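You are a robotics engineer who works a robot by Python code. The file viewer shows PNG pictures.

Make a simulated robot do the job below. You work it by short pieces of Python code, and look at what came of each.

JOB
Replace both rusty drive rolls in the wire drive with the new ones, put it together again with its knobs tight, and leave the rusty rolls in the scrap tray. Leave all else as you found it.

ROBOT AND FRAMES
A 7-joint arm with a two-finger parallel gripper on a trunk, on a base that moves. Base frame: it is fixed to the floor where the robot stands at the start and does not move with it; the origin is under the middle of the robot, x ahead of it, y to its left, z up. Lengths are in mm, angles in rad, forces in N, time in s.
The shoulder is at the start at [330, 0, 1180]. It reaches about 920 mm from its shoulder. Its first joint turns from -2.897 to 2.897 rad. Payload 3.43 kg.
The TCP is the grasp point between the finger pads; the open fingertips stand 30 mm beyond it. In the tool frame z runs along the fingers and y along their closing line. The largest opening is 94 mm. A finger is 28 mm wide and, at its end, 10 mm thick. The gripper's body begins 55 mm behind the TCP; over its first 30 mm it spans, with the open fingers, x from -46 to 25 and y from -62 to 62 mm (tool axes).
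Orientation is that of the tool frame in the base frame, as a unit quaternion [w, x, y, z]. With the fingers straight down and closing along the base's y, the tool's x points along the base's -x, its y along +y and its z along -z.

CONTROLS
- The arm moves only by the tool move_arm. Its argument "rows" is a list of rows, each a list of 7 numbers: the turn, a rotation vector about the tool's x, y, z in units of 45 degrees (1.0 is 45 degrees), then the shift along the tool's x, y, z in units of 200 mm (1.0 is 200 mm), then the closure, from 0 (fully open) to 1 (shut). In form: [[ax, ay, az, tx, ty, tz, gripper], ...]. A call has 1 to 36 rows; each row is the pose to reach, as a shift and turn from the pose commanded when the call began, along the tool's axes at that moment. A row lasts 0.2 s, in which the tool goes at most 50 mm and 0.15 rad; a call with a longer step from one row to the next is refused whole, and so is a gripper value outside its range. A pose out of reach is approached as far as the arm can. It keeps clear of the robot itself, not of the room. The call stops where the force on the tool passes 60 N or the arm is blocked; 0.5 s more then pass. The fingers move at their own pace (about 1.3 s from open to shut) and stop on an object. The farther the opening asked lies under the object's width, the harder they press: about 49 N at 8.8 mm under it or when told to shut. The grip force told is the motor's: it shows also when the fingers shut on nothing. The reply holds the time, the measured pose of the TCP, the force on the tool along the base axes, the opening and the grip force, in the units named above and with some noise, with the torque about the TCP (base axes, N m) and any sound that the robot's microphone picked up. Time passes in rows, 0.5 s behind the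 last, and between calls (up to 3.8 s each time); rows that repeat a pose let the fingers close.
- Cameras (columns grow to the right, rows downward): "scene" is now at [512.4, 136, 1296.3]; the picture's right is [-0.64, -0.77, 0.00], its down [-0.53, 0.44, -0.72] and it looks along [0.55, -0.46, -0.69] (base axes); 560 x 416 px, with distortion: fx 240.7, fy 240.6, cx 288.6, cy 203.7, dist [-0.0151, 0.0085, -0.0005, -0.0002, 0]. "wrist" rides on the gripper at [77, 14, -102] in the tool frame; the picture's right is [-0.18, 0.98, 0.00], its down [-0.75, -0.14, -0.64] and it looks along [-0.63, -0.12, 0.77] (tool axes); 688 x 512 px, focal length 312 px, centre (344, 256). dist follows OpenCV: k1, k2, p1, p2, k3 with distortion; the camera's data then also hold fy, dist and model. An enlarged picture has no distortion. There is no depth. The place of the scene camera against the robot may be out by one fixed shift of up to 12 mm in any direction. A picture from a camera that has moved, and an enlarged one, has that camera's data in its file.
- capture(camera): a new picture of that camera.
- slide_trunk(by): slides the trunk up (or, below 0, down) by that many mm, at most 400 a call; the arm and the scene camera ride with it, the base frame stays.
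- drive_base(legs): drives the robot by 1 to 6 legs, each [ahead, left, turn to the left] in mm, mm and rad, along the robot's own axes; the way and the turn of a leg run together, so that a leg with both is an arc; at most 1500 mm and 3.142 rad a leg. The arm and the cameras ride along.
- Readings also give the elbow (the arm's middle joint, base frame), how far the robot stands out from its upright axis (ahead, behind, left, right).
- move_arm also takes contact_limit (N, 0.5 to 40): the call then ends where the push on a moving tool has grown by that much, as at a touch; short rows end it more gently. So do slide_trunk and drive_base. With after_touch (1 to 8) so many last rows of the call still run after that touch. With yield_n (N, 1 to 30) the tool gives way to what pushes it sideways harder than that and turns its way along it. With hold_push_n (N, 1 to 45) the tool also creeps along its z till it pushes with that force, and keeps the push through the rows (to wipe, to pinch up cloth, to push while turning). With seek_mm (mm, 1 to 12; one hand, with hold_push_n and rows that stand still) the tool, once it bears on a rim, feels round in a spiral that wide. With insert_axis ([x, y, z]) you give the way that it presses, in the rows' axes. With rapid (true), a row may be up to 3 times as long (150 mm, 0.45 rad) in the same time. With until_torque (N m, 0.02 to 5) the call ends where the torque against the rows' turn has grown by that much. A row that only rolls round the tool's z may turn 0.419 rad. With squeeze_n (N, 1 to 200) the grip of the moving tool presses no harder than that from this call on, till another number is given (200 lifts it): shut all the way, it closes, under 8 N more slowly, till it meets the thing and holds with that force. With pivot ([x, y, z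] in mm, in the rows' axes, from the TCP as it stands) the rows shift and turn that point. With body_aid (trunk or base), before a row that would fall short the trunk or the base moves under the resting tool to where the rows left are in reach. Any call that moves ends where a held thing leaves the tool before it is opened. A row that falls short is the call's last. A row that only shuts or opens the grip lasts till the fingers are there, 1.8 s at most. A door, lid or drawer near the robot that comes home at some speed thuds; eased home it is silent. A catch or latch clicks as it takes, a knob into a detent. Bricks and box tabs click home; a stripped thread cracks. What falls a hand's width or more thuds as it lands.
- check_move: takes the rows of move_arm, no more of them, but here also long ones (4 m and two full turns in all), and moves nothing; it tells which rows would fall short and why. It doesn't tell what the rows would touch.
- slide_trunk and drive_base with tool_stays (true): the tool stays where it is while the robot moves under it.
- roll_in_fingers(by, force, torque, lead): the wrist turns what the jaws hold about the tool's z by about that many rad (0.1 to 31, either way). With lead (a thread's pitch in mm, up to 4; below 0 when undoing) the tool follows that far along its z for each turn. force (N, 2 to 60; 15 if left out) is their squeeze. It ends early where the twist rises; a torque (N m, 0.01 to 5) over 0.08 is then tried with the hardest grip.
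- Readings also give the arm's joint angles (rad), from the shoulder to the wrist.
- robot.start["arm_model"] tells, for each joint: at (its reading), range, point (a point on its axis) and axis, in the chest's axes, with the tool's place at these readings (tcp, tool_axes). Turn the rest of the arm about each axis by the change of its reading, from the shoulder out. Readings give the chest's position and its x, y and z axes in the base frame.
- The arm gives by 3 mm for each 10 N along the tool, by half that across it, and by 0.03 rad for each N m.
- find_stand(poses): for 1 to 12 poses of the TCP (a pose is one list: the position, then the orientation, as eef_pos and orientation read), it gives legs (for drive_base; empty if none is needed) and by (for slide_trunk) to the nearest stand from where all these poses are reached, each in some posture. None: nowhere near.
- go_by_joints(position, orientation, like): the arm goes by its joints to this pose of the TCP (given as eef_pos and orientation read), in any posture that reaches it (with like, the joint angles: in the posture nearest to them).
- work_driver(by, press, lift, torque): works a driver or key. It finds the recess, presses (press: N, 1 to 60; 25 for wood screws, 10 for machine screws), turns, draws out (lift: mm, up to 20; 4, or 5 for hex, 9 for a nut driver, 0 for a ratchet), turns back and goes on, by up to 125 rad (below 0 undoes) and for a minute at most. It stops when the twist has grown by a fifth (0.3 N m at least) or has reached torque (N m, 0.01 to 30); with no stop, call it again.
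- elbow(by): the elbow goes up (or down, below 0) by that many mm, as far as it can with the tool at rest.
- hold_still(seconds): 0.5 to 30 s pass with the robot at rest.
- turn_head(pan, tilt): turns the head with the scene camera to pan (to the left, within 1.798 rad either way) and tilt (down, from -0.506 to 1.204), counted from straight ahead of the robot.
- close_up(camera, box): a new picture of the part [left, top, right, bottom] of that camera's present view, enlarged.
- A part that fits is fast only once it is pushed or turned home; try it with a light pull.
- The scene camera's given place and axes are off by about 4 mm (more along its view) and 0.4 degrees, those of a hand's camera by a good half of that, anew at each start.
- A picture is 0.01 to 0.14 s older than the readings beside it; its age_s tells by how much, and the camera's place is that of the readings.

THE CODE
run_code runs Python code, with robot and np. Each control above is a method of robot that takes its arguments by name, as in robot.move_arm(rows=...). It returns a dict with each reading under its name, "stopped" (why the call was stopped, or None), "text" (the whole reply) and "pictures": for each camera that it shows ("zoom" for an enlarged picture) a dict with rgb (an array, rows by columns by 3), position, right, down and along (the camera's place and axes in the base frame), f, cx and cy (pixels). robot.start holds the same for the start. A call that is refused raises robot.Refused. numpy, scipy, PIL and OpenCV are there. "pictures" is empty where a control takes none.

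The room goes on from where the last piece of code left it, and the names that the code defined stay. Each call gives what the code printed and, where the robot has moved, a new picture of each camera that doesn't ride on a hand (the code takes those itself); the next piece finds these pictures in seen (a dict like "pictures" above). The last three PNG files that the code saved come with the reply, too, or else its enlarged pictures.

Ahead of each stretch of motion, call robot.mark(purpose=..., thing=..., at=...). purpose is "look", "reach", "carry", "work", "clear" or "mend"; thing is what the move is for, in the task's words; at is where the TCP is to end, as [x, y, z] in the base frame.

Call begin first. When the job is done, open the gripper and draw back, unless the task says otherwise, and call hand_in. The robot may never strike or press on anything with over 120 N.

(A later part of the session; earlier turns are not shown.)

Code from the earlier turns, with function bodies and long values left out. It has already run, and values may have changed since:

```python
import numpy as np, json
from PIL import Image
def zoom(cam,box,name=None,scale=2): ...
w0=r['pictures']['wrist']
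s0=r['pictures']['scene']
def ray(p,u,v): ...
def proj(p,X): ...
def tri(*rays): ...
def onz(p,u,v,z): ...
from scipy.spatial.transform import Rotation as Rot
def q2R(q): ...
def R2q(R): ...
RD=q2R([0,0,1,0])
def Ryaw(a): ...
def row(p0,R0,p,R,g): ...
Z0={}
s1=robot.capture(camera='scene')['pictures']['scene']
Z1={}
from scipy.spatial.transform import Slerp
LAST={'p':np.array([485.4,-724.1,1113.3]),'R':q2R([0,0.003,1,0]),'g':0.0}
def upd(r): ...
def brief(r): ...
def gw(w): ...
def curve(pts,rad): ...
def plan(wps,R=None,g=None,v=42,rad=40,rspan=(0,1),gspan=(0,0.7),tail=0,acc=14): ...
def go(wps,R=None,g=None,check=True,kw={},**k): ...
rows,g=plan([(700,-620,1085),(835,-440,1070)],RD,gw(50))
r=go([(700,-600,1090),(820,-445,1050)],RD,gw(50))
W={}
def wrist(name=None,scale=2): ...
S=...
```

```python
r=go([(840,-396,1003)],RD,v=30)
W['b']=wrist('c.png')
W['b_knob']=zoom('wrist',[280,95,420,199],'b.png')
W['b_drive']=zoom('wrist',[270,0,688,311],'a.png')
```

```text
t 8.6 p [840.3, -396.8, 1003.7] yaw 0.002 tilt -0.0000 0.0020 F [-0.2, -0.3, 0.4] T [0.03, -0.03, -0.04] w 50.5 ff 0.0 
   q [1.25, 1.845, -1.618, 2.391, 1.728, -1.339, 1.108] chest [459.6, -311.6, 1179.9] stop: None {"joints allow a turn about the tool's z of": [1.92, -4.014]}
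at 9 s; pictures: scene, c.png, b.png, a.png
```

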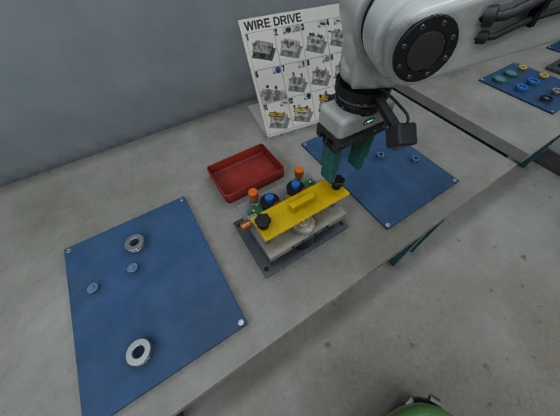

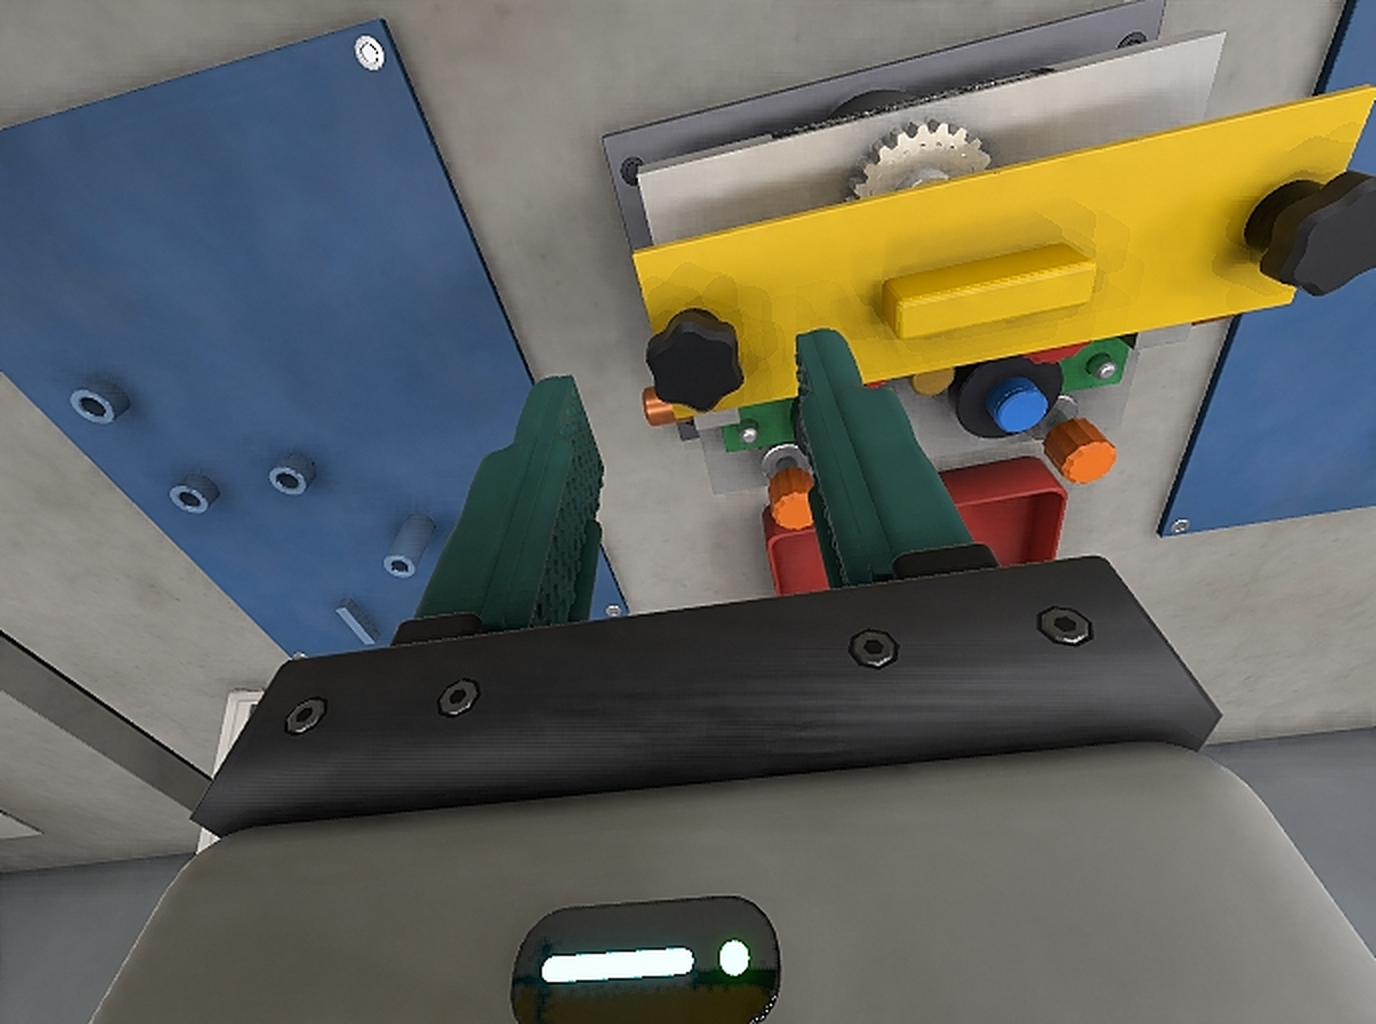

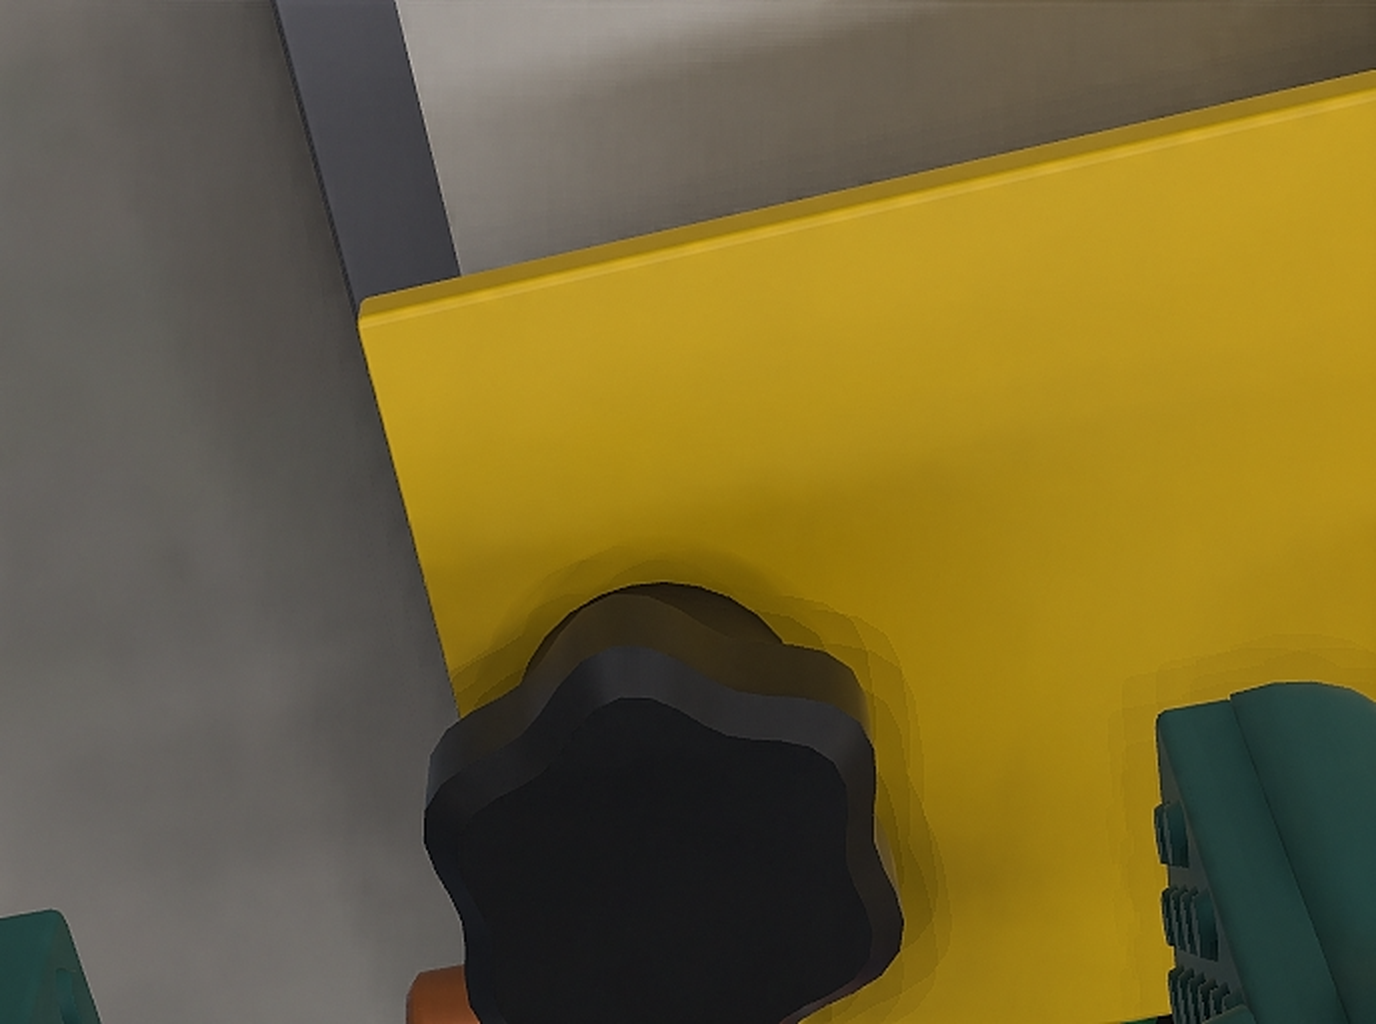

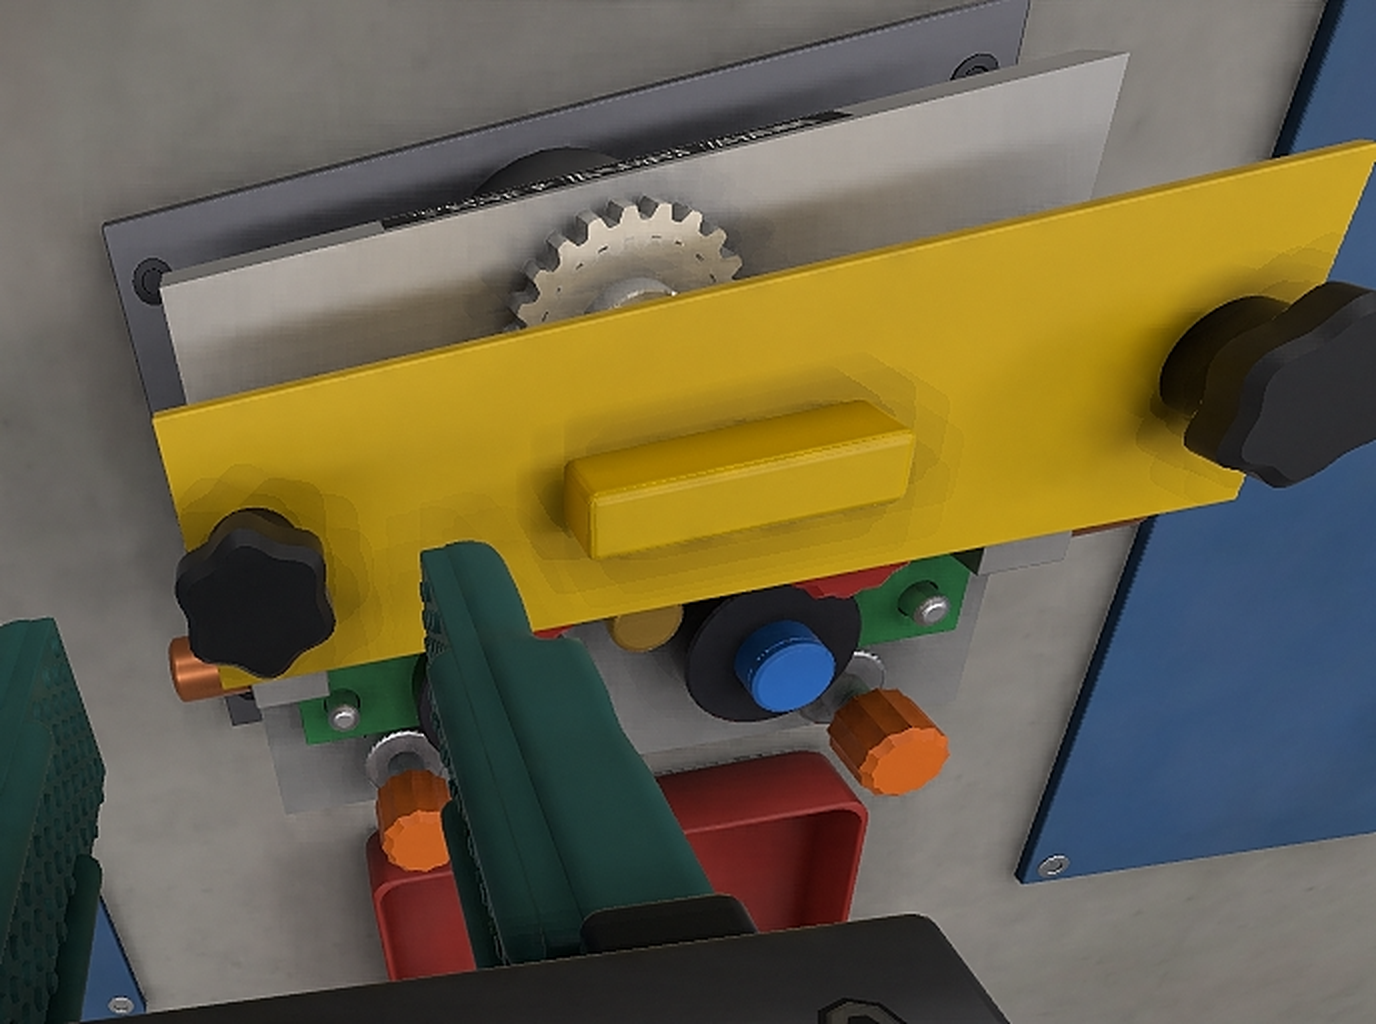

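```python
OBS=[]  # (name, picture, u, v)
def ob(n,p,U,V,s=2): OBS.append((n,p,U/s,V/s))
for n,a,b in [('guard FR',(190,456),(154,419)),('guard BL',(1254,536),(1238,499)),('plate FR',(145,324),(162,288)),('plate FL',(1145,91),(1129,54)),('base FR',(42,259),(104,227)),
 ('blueL',(787,728),(792,675)),('orL',(897,814),(904,760)),('pinL',(928,660),(933,609)),('riv1 BR',(1025,963),(1053,865)),('bolt FR',(90,315),(153,281))]:
    ob(n,W['a_drive'],*a); ob(n,W['b_drive'],*b)
    X,e=tri(ray(W['a_drive'],a[0]/2,a[1]/2),ray(W['b_drive'],b[0]/2,b[1]/2)); print(n,X,round(e[0],2))
print(tri(ray(W['a_knob'],372/2,209/2),ray(W['b_knob'],361/2,326/2)))
print(tri(ray(W['a_mat'],1013/2,106/2),ray(W['b'],369/2,52/2)))
print(tri(ray(W['a_mat'],475/2,692/2),ray(W['b'],93/2,406/2)))
W['b_knob2']=zoom('wrist',[290,135,405,221],'a.png')
W['b_fing']=zoom('wrist',[230,140,470,319],'b.png')
```

```text
guard FR [ 817.18 -407.63  921.72] 0.7
guard BL [ 896.39 -167.85  867.18] 0.32
plate FR [ 809.33 -408.31  858.85] 0.71
plate FL [ 802.8  -221.87  864.06] 1.01
base FR [ 804.65 -426.83  795.07] 0.87
blueL [ 913.04 -274.14  888.82] 0.51
orL [ 939.07 -245.96  894.14] 0.38
pinL [ 918.83 -226.59  859.75] 0.26
riv1 BR [1106.19  -96.19  777.07] 0.54
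bolt FR [ 818.8  -416.88  797.18] 0.73
(array([ 817.54, -407.77,  921.58]), [0.5951815466801431, 0.5951815466803557])
(array([ 758.82, -508.52,  801.74]), [0.8847098754995303, 0.8847098754998276])
(array([ 872.87, -724.88,  813.75]), [0.5891753561485868, 0.5891753561485616])
at 9 s; pictures: a.png, b.png
```

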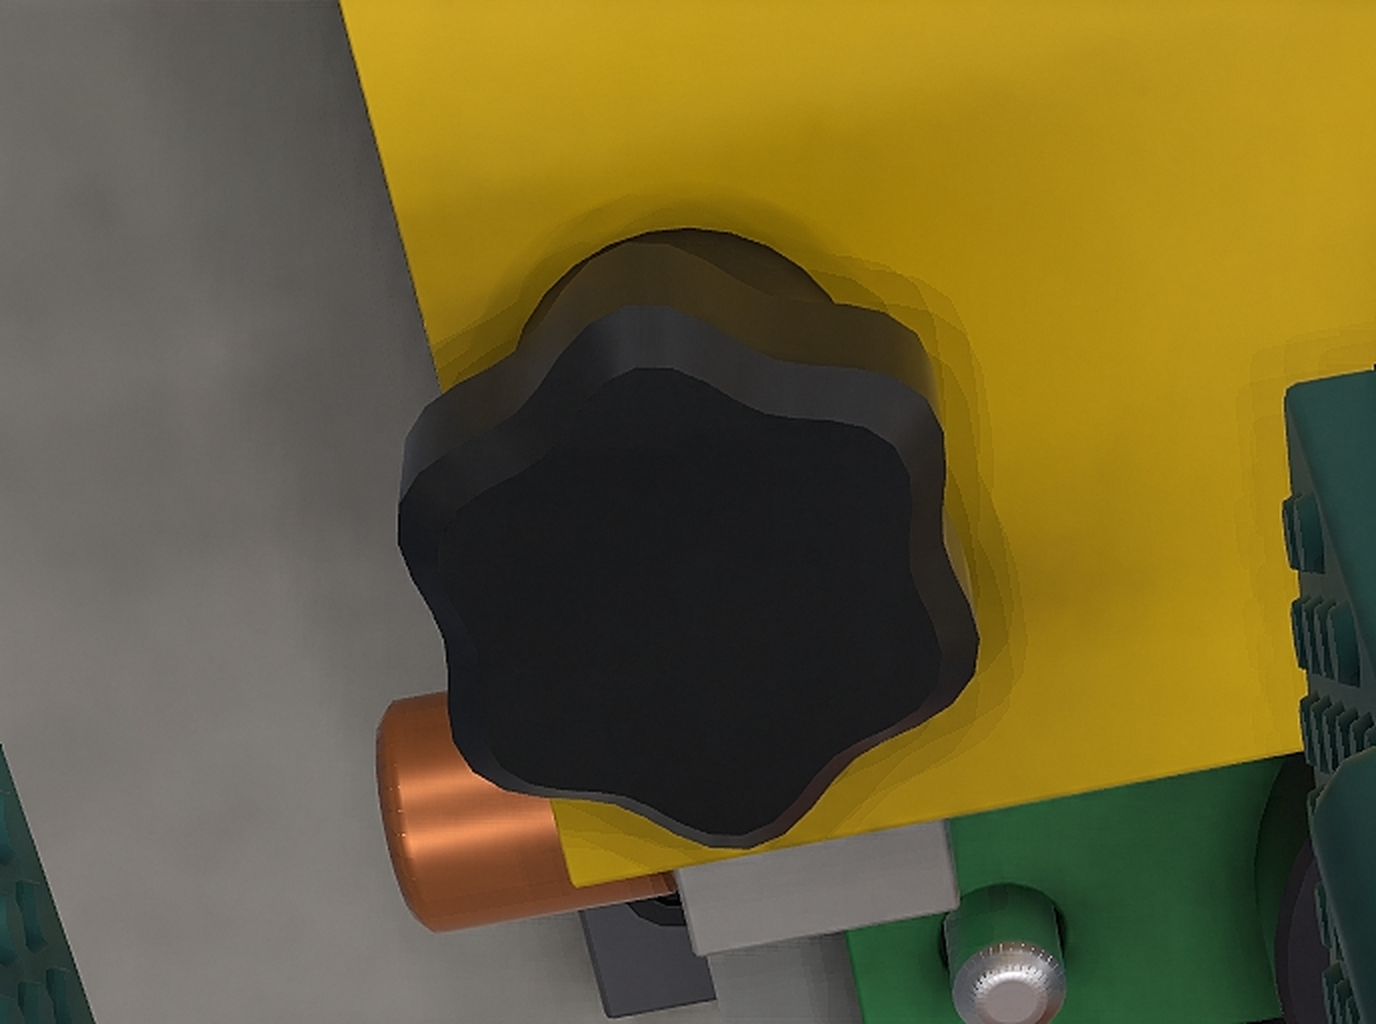

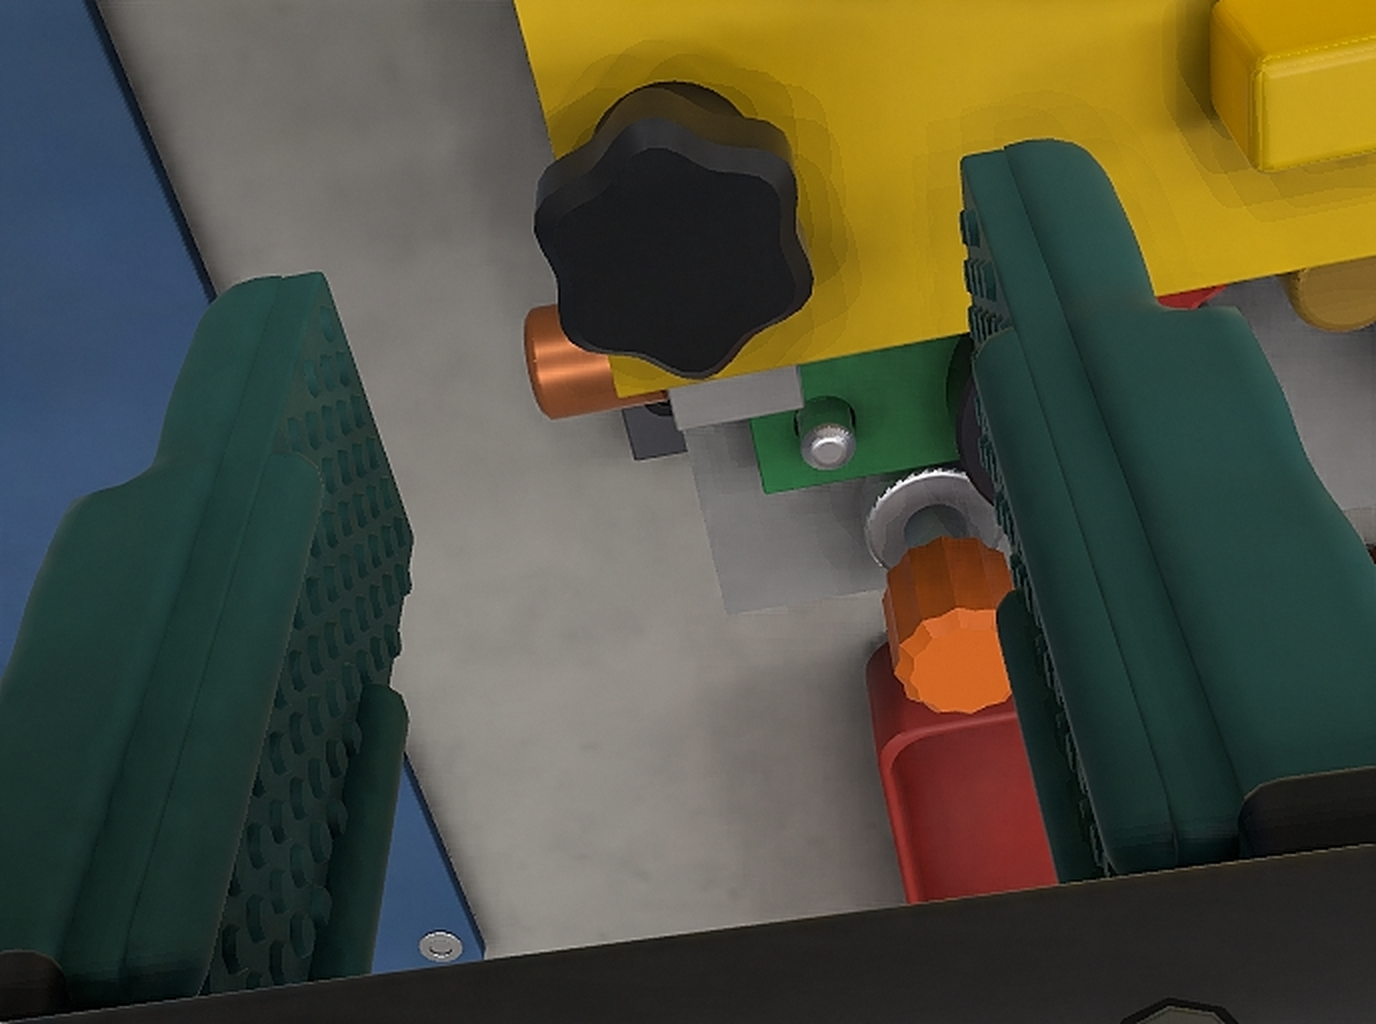

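```python
CAMP=np.array([77,14,-102.]); 
def axes(p): return np.array([p['right'],p['down'],p['along']],float).T
Rb=q2R(LAST['r']['orientation']); print(LAST['r']['orientation'])
print(Rb.inv().apply(W['b']['position']-LAST['p']), Rb.inv().as_matrix()@axes(W['b']))
R00=q2R(robot.start['orientation']); print(R00.inv().apply(w0['position']-np.array(robot.start['eef_pos'])), np.round(R00.inv().as_matrix()@axes(w0),4).tolist())
print(np.round(axes(W['b']),4).tolist(),np.round(axes(W['a']),4).tolist())
def tool_ray(p,u,v,P=None,R=None):
    P=LAST['p'] if P is None else P; R=q2R(LAST['r']['orientation']) if R is None else R
    o,d=ray(p,u,v); return R.inv().apply(o-P),R.inv().apply(d)
for n,(U,V) in {'Lnear':(321,273),'Lfar':(412,540),'Rnear':(962,158)}.items():
    o,d=tool_ray(W['b_fing'],U/2,V/2); print(n,o+d*(30-o[2])/d[2])
for n,(U,V) in {'Lnear':(483,392),'Lfar':(524,484),'Rnear':(895,319),'Rfar':(893,417)}.items():
    o,d=tool_ray(w0,U/2,V/2,np.array(robot.start['eef_pos']),R00); print(n,o+d*(30-o[2])/d[2])
```

```text
[0.0, -0.001, 1.0, 0.001]
[  77.77   15.26 -101.57] [[-0.18 -0.75 -0.63]
 [ 0.98 -0.14 -0.12]
 [ 0.   -0.64  0.77]]
[  76.91   13.3  -102.95] [[-0.1845, -0.7525, -0.6321], [0.9828, -0.1414, -0.1186], [-0.0002, -0.6432, 0.7656]]
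[[0.1807, 0.7546, 0.6308], [0.9835, -0.139, -0.1156], [0.0005, 0.6413, -0.7673]] [[0.181, 0.7543, 0.6311], [0.9835, -0.1387, -0.1164], [-0.0002, 0.6418, -0.767]]
Lnear [ 15.23 -24.08  30.  ]
Lfar [-11.99 -23.98  30.  ]
Rnear [15.63 27.89 30.  ]
Lnear [ 13.14 -48.66  30.  ]
Lfar [-15.08 -48.74  30.  ]
Rnear [13.46 47.96 30.  ]
Rfar [-12.09  48.11  30.  ]
at 9 s; pictures: none, as the robot has not moved
```

```python
w=wrist(); print(w['position'],W['b']['position'],np.round(w['along'],4).tolist())
ph=np.radians(10.63); ti=np.radians(40)
MN=np.array([[-np.sin(ph),np.cos(ph),0],[-np.cos(ti)*np.cos(ph),-np.cos(ti)*np.sin(ph),-np.sin(ti)],[-np.sin(ti)*np.cos(ph),-np.sin(ti)*np.sin(ph),np.cos(ti)]]).T
CAMP=np.array([77.0,14.2,-102.2])
def tcp_of(p):
    R=Rot.from_matrix(axes(p)@MN.T); return np.array(p['position'])-R.apply(CAMP),R
for p in (w0,W['a'],W['b']):
    P,R=tcp_of(p); print(P,(R*RD.inv()).as_rotvec()*1000)
W['b_L']=zoom('wrist',[230,170,345,256],'a.png')
W['b_R']=zoom('wrist',[360,150,475,236],'b.png')
Image.fromarray(w0['rgb'][180:260,200:300]).resize((1000,800),Image.BICUBIC).save('c1.png')
im=Image.new('RGB',(1400,800)); im.paste(Image.fromarray(w0['rgb'][180:260,210:280]).resize((700,800),Image.BICUBIC),(0,0)); im.paste(Image.fromarray(w0['rgb'][145:225,425:495]).resize((700,800),Image.BICUBIC),(700,0)); im.save('c.png')
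import os; os.remove('c1.png')
```

```text
[ 762.5 -381.9 1105.3] [ 762.5 -381.9 1105.3] [0.6308, -0.1156, -0.7673]
[ 356.95 -413.2  1113.39] [ 0.05  1.43 -0.07]
[ 820.11 -445.43 1050.09] [0.02 1.39 3.49]
[ 839.37 -395.72 1002.95] [0.82 1.82 3.78]
at 9 s; pictures: a.png, b.png, c.png
```

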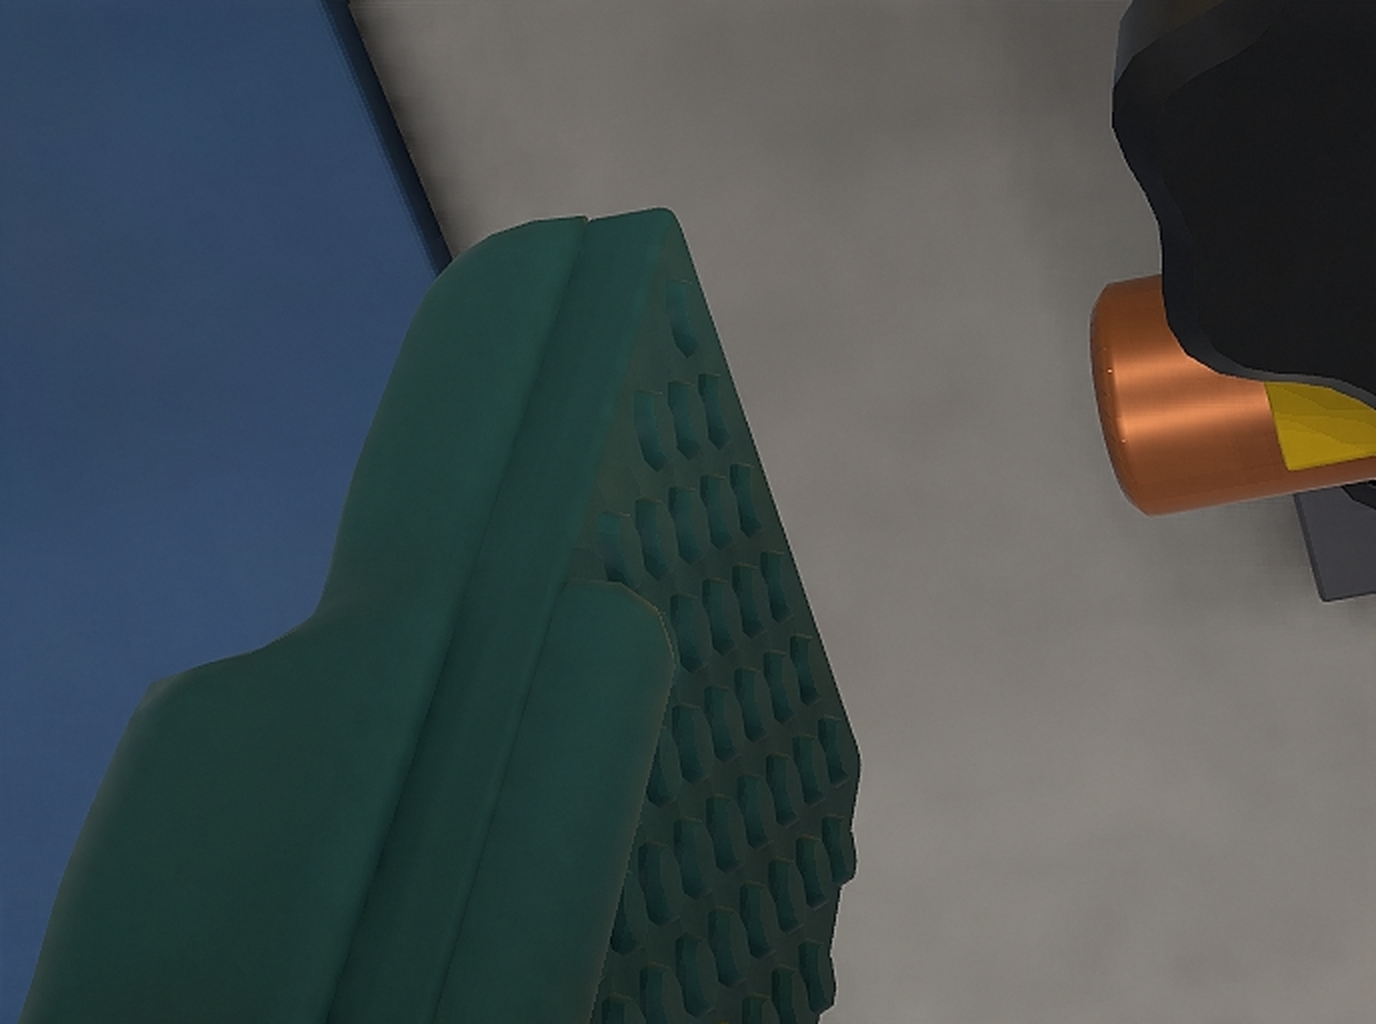

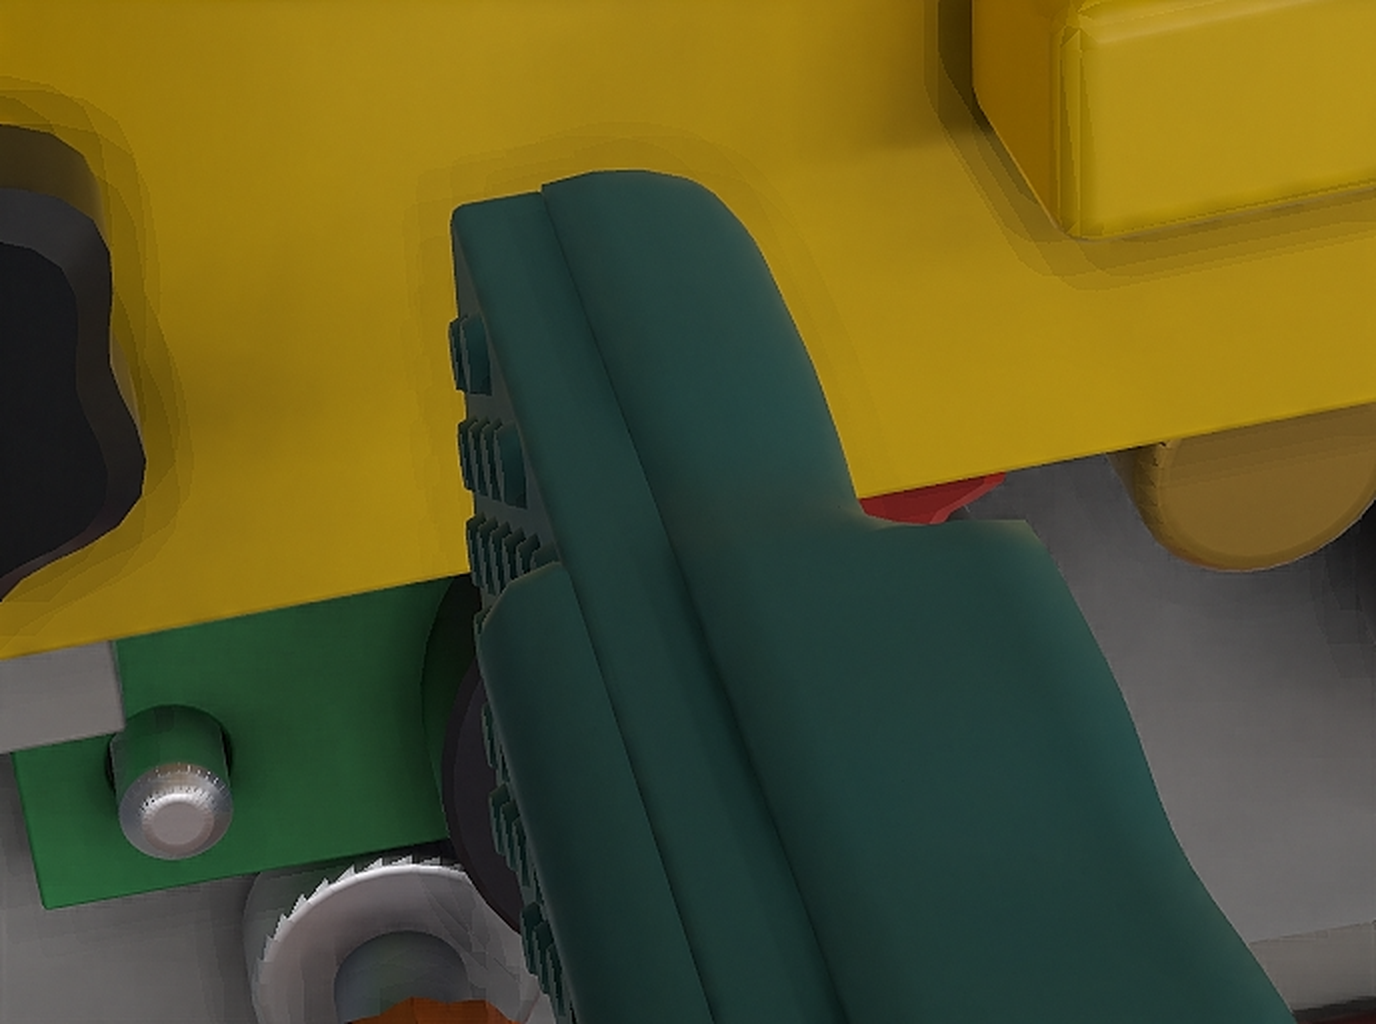

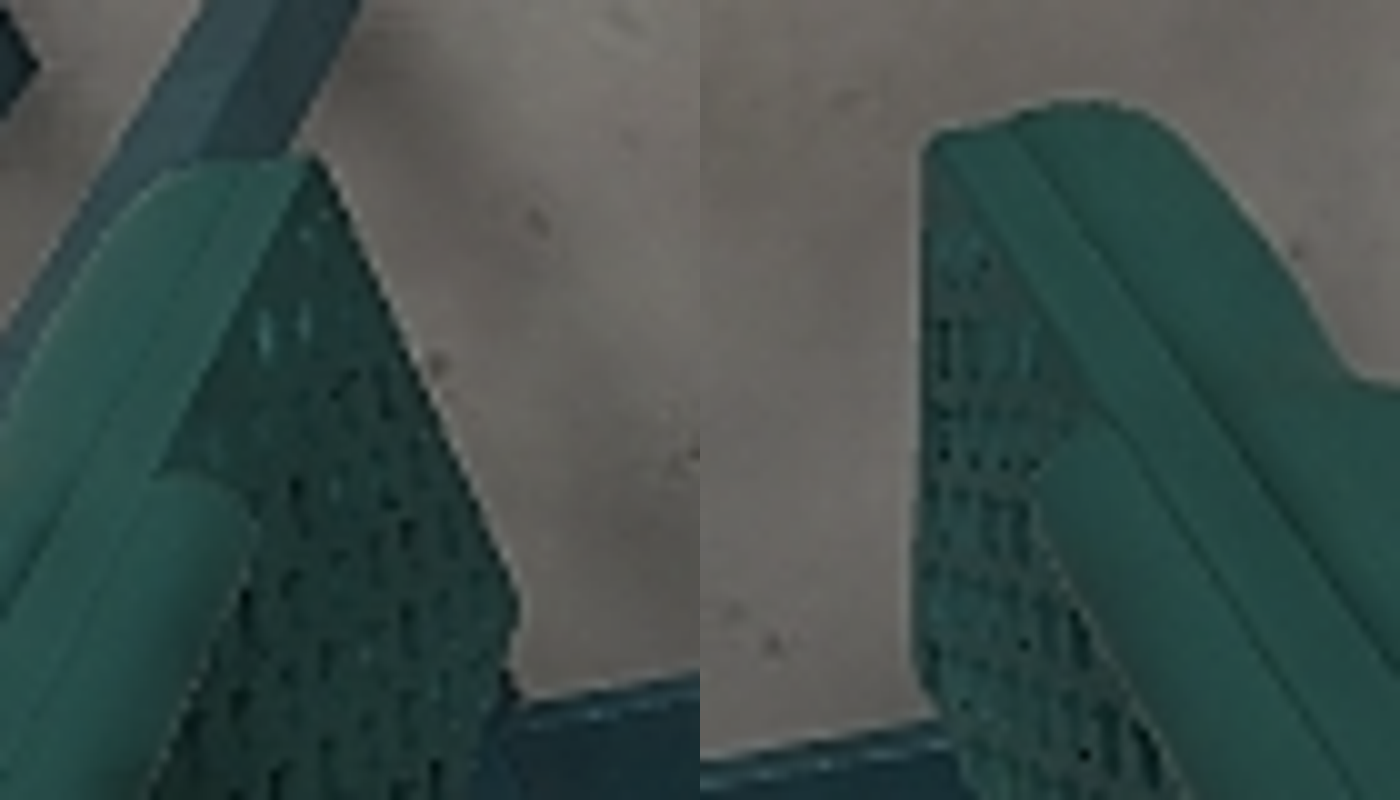

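```python
from scipy.optimize import least_squares
ti=np.radians(40.08)
MN=np.array([[-np.sin(ph),np.cos(ph),0],[-np.cos(ti)*np.cos(ph),-np.cos(ti)*np.sin(ph),-np.sin(ti)],[-np.sin(ti)*np.cos(ph),-np.sin(ti)*np.sin(ph),np.cos(ti)]]).T
print((tcp_of(w0)[1]*RD.inv()).as_rotvec()*1000)
for n,(a,b) in {'guard FL':((505,516),(288,752)),'guard BL':((324,398),(147,541)),'guard FR':((1042,188),(1067,312)),'guard BR':((862,100),(902,146)),
'knobL':((459,347),(258,548)),'knobR':((934,77),(954,174)),'blueL':((382,307),(321,341)),'blueR':((562,209),(566,216)),
'orL':((243,270),(168,290)),'orR':((563,105),(597,83)),'plate FR':((1016,408),(1038,494)),'plate BL':((83,443),(17,429)),
'bolt FR':((951,569),(987,590)),'pinL':((263,425),(175,463)),'base FR':((1017,584),(1054,620))}.items():
    ob(n,Z0['drive'],*a); ob(n,Z1['drive'],*b)
ob('plate FL',Z0['drive'],506,742); ob('pinR',Z1['drive'],697,198)
for n,(a,b) in {'riv2 BR':((416,128),(478,66)),'t1':((286,344),(199,408)),'t2':((405,280),(367,326)),'s1':((623,367),(614,444)),'s2':((736,299),(776,359)),'s3':((920,371),(968,485))}.items():
    ob(n,Z0['mat2'],*a); ob(n,Z1['mat2'],*b)
ob('riv2 BL',Z0['drive'],451,57); ob('riv2 BL',W['b_fing'],440,946); ob('riv2 BL',W['a'],684,575); ob('riv2 BR',W['a'],393,620)
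ob('s3',W['a_mat'],475,692);ob('s2',W['a_mat'],611,855);ob('s1',W['a_mat'],785,822);ob('s3',W['b'],93,406);ob('s2',W['b'],189,499);ob('s1',W['b'],288,479);ob('t2',W['b'],399,566)
ob('riv2 FL',W['a_mat'],1013,106);ob('riv2 FL',W['b'],369,52);ob('riv2 FR',W['a_mat'],121,347)
ob('riv2 FL',s1,387.5,225.5,1);ob('riv2 FR',s1,455,181,1);ob('riv1 BR',s1,182,199.5,1);ob('riv1 BR',s0,710,553,3);ob('riv2 FL',s0,1175,555,3);ob('riv2 FR',s0,1285,471,3)
ob('blueR',W['a_drive'],483,783); ob('guard FL',W['b_drive'],1376,148); ob('guard BR',W['b_knob2'],575,886); ob('knobR',W['b_knob2'],692,603); ob('pinR',W['b_R'],175,821); ob('orR',W['b_fing'],958,661)
ob('guard FR',W['a_knob'],372,209); ob('guard FR',W['b_knob'],361,326)
for n,k,a,b in [('roll2','mat1a',(307,126),(716,189)),('peg2','mat1a',(331,214),(689,470)),('peg1','mat1a',(171,303),(240,699)),('roll1','mat1b',(273,219),(516,442))]:
    ob(n,Z0[k],*a,s=1); ob(n,Z1[k],*b)
FING=[(W['b_L'],670/2,205/2,+1,-1,50.5),(W['b_L'],861/2,757/2,-1,-1,50.5),(W['b_R'],451/2,207/2,+1,+1,50.5),
      (w0,241.6,195.2,1,-1,94),(w0,262.2,240.0,-1,-1,94),(w0,447.3,158.3,1,1,94),(w0,446.3,211.5,-1,1,94)]
LEVEL=[['guard FL','guard BL','guard FR','guard BR'],['knobL','knobR'],['blueL','blueR'],['orL','orR'],['pinL','pinR'],['plate FR','plate BL','plate FL'],['t1','t2'],['riv2 BR','riv2 BL','riv2 FL','riv2 FR','riv1 BR'],['roll1','roll2'],['peg1','peg2']]
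def normxy(p,u,v):
    o,d=ray(p,u,v); c=np.linalg.solve(axes(p),d); return c[:2]/c[2]
def iswrist(p): return p['rgb'].shape[1]==688 or p['rgb'].shape[0]==512
def key(p): return tuple(np.round(p['position'],1))
CAL={}
def BA(verbose=True):
    names=sorted({o[0] for o in OBS}); views=sorted({key(o[1]) for o in OBS})
    X0=[]
    for n in names:
        rs=[ray(p,u,v) for m,p,u,v in OBS if m==n]
        X0.append(CAL['X'][n] if 'X' in CAL and n in CAL['X'] else tri(*rs)[0])
    pre=[(names.index(n),views.index(key(p)),iswrist(p),np.array(p['position'],float),Rot.from_matrix(axes(p)).as_matrix(),normxy(p,u,v),max(0.5/p['f'],0.0006)) for n,p,u,v in OBS]
    fpre=[(normxy(p,u,v),sx,sy,w,max(0.5/p['f'],0.0006)) for p,u,v,sx,sy,w in FING]
    nv=len(views)
    def res(x):
        wc,sc,sh,fg=x[:6],x[6:12],x[12:15],x[15:17]; V=x[17:17+6*nv].reshape(nv,6); X=x[17+6*nv:].reshape(-1,3)
        Rw=Rot.from_rotvec(wc[3:]/1000).as_matrix(); Rs=Rot.from_rotvec(sc[3:]/1000).as_matrix(); RV=Rot.from_rotvec(V[:,3:]/1000).as_matrix()
        out=[]
        for i,j,isw,pos,A,xy,sg in pre:
            A2=RV[j]@A
            o=pos+V[j,:3]+(A2@wc[:3] if isw else A2@sc[:3]+sh)
            c=(A2@(Rw if isw else Rs)).T@(X[i]-o); out+=list((c[:2]/c[2]-xy)/sg)
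        for xy,sx,sy,w,sg in fpre:
            c=(MN@Rw).T@(np.array([sx*fg[0],sy*(w/2+fg[1]),30])-CAMP-MN@wc[:3]); out+=list((c[:2]/c[2]-xy)/sg)
        for L in LEVEL:
            z=np.array([X[names.index(n),2] for n in L if n in names]); out+=list((z-z.mean())/0.15)
        out+=list(wc[:3]/2)+list(wc[3:]/3.5)+list(sc[:3]/4)+list(sc[3:]/6)+list(sh/5)+[(fg[0]-13.8)/0.5,(fg[1]-0.7)/0.5]
        out+=list((V[:,:3]/0.5).ravel())+list((V[:,3:]/1.0).ravel())
        return np.array(out)
    x0=np.r_[np.zeros(15),13.8,0.7,np.zeros(6*nv),np.ravel(X0)]
    s=least_squares(res,x0,loss='soft_l1',f_scale=2,x_scale='jac'); x=s.x
    C=np.linalg.inv(s.jac.T@s.jac); sd=np.sqrt(np.diag(C))
    CAL.update(wc=x[:6],sc=x[6:12],sh=x[12:15],X=dict(zip(names,x[17+6*nv:].reshape(-1,3))),V=dict(zip(views,x[17:17+6*nv].reshape(nv,6))))
    print('cost',s.cost,'n',len(s.fun),'wc',x[:6],'+-',sd[:6],'\nsc',x[6:12],'sh',x[12:15],'fg',x[15:17])
    if verbose:
        for k,v in CAL['V'].items(): print(np.array(k),v)
        for i,n in enumerate(names): print(n,CAL['X'][n],sd[17+6*nv+3*i:20+6*nv+3*i])
    rr=s.fun[:2*len(pre)].reshape(-1,2)
    print([(o[0],np.round(r,1).tolist()) for o,r in zip(OBS,rr) if np.abs(r).max()>3], s.fun[2*len(pre):2*len(pre)+2*len(fpre)])
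BA()
```

```text
[ 0.31  2.8  -0.07]
cost 65.58042719320127 n 281 wc [-0.72  0.61  1.05  1.82 -0.57  2.69] +- [0.26 0.36 0.8  2.18 1.66 1.29] 
sc [ 0.85  0.94 -3.9  -4.33 -0.36 -6.86] sh [ 0.15 -1.44  3.  ] fg [13.58  0.63]
[ 512.4  136.  1296.3] [-0.02 -0.   -0.32  0.08 -0.13  0.32]
[ 640.7 -159.6 1280.5] [ 0.02 -0.01  0.35 -0.16  0.29 -0.15]
[ 743.2 -431.5 1152.4] [-0.58  0.43  0.22  0.7   0.66  0.05]
[ 762.5 -381.9 1105.3] [ 0.57 -0.42 -0.25 -0.47 -0.41 -0.12]
base FR [ 803.96 -426.86  800.97] [0.77 0.55 1.54]
blueL [ 906.38 -281.22  899.82] [0.87 0.67 1.21]
blueR [ 908.65 -345.65  899.79] [0.88 0.54 1.21]
bolt FR [ 818.15 -417.08  802.46] [0.79 0.54 1.51]
guard BL [ 865.26 -221.91  925.08] [0.79 0.82 1.13]
guard BR [ 870.64 -406.95  925.04] [0.79 0.47 1.14]
guard FL [ 811.97 -223.92  924.93] [0.72 0.8  1.13]
guard FR [ 816.83 -408.29  925.05] [0.67 0.44 1.13]
knobL [ 839.   -234.5   947.27] [0.81 0.81 1.15]
knobR [ 843.73 -395.68  947.3 ] [0.74 0.45 1.15]
orL [ 928.9  -256.67  908.17] [0.93 0.73 1.19]
orR [ 932.96 -369.95  908.09] [0.95 0.52 1.2 ]
peg1 [953.95  93.31 811.65] [1.41 1.71 1.69]
peg2 [956.35  18.39 811.65] [1.35 1.51 1.68]
pinL [ 905.28 -243.21  883.14] [0.89 0.76 1.25]
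pinR [ 910.31 -384.12  883.1 ] [0.91 0.51 1.27]
plate BL [ 944.46 -220.13  865.99] [1.09 0.88 1.28]
plate FL [ 803.4  -223.92  866.03] [0.75 0.8  1.27]
plate FR [ 808.3  -408.79  866.  ] [0.7  0.49 1.27]
riv1 BR [1080.76 -120.61  802.91] [1.64 1.38 1.62]
riv2 BL [1092.87 -499.32  802.9 ] [1.71 0.92 1.62]
riv2 BR [1099.89 -753.38  802.9 ] [1.89 2.03 1.62]
riv2 FL [ 758.98 -508.2   802.9 ] [0.76 0.77 1.62]
riv2 FR [ 765.77 -762.52  802.89] [0.93 1.98 1.62]
roll1 [795.    38.29 813.52] [1.12 1.52 1.61]
roll2 [1011.68    1.96  813.5 ] [1.51 1.49 1.61]
s1 [ 934.99 -650.34  814.9 ] [1.33 1.64 1.89]
s2 [ 936.69 -715.79  815.29] [1.48 2.2  2.09]
s3 [ 871.7  -723.11  814.94] [1.16 2.16 2.03]
t1 [ 987.45 -538.16  840.52] [1.63 1.55 1.89]
t2 [ 989.63 -599.1   840.51] [1.65 1.71 1.88]
[('orL', [0.3, 3.9])] [ 0.29 -0.29 -0.59  0.73 -0.08  0.01  0.71 -0.43 -0.07 -0.02  0.32  0.48
 -0.19 -1.12]
at 9 s; pictures: none, as the robot has not moved
```

```python
ti=np.radians(39.92)
MN=np.array([[-np.sin(ph),np.cos(ph),0],[-np.cos(ti)*np.cos(ph),-np.cos(ti)*np.sin(ph),-np.sin(ti)],[-np.sin(ti)*np.cos(ph),-np.sin(ti)*np.sin(ph),np.cos(ti)]]).T
BA(False)
def cam(p):
    q=dict(p); A=Rot.from_matrix(axes(p)).as_matrix()
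    if iswrist(p): c=CAL['wc']; q['position']=np.array(p['position'])+A@c[:3]
    else: c=CAL['sc']; q['position']=np.array(p['position'])+A@c[:3]+CAL['sh']
    A=A@Rot.from_rotvec(c[3:]/1000).as_matrix(); q['right'],q['down'],q['along']=A.T
    return q
def toolcam(p):
    q=dict(p); c=CAL['wc']; q['position']=CAMP+MN@c[:3]; A=MN@Rot.from_rotvec(c[3:]/1000).as_matrix(); q['right'],q['down'],q['along']=A.T
    return q
L=np.array([onz(cam(W['b_knob2']),u/2,v/2,947.3) for u,v in [(660,368),(895,445),(940,670),(735,835),(485,765),(442,530)]])
c=L.mean(0); print(c,np.linalg.norm(L-c,axis=1),np.degrees(np.arctan2(*(L-c).T[[1,0]])))
print(tcp_of(W['b'])[0],LAST['p'])
print(CAL['X']['knobR'],CAL['X']['knobL'])
```

```text
cost 65.94891771007497 n 281 wc [-0.73  1.01  1.11  1.66 -0.55  2.6 ] +- [0.26 0.36 0.8  2.18 1.66 1.29] 
sc [ 0.82  0.83 -3.93 -4.23 -0.44 -6.91] sh [ 0.37 -1.48  3.1 ] fg [13.56  0.64]
[('orL', [0.3, 3.9])] [ 0.41 -0.28 -0.71  0.8  -0.07 -0.04  0.76 -0.41 -0.14  0.02  0.26  0.46
 -0.17 -1.16]
[ 843.8  -395.31  947.3 ] [11.81 12.15 12.15 12.34 12.91 12.18] [ 176.94  120.96   63.97   -0.42  -60.62 -119.29]
[ 839.51 -395.75 1003.06] [ 840.3 -396.8 1003.7]
[ 844.1  -395.75  947.52] [ 839.35 -234.56  947.49]
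at 9 s; pictures: none, as the robot has not moved
```

```python
HIST=[]
def upd(r):
    w=robot.capture(camera='wrist')['pictures']['wrist']
    P,R=tcp_of(w); LAST.update(p=P,R=R,r=r,w=w); HIST.append((r['clock'],P,np.array(r['eef_pos'])))
    return r
def yawof(R): return float(np.arctan2(*(-R.apply([1,0,0]))[[1,0]]))
def brief(r):
    R=LAST['R']; zt=R.apply([0,0,1])
    extra={k:v for k,v in r.items() if k not in ('stopped','text','clock','eef_pos','orientation','ft_force','torque','gripper_width','finger_force','joint angles','elbow','trunk travel left (down, up)','robot x, y, heading','stands out','chest position','chest axes','head pan, tilt','pictures')}
    print('t',r['clock'],'P',LAST['p'],'eef',r['eef_pos'],'yaw %.3f tilt %.4f %.4f'%(yawof(R),zt[0],zt[1]),'F',r['ft_force'],'T',r['torque'],'w',r['gripper_width'],'ff',r['finger_force'],'\n   q',r['joint angles'],'chest z',r['chest position'][2],'stop:',r['stopped'],extra if extra else '')
LAST['p'],LAST['R']=tcp_of(W['b'])
r=go([(843.8,-395.3,990),(843.8,-395.3,963)],RD,gw(40),v=20,rad=8,rspan=(0,0.5))
W['c']=wrist()
W['c_knob']=zoom('wrist',[280,170,420,274],'a.png')
Z1['k']=zoom('scene',[295,145,388,214],'b.png')
```

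```text
t 9.6 P [ 844.32 -396.3   961.57] eef [843.7, -395.6, 961.9] yaw -0.005 tilt -0.0001 0.0017 F [-0.4, 0.6, 0.3] T [-0.03, -0.02, -0.01] w 40.2 ff 0.0 
   q [1.22, 1.775, -1.726, 2.382, 1.602, -1.314, 1.141] chest z 1179.9 stop: None {"joints allow a turn about the tool's z of": [1.745, -4.014]}
at 10 s; pictures: scene, a.png, b.png
```

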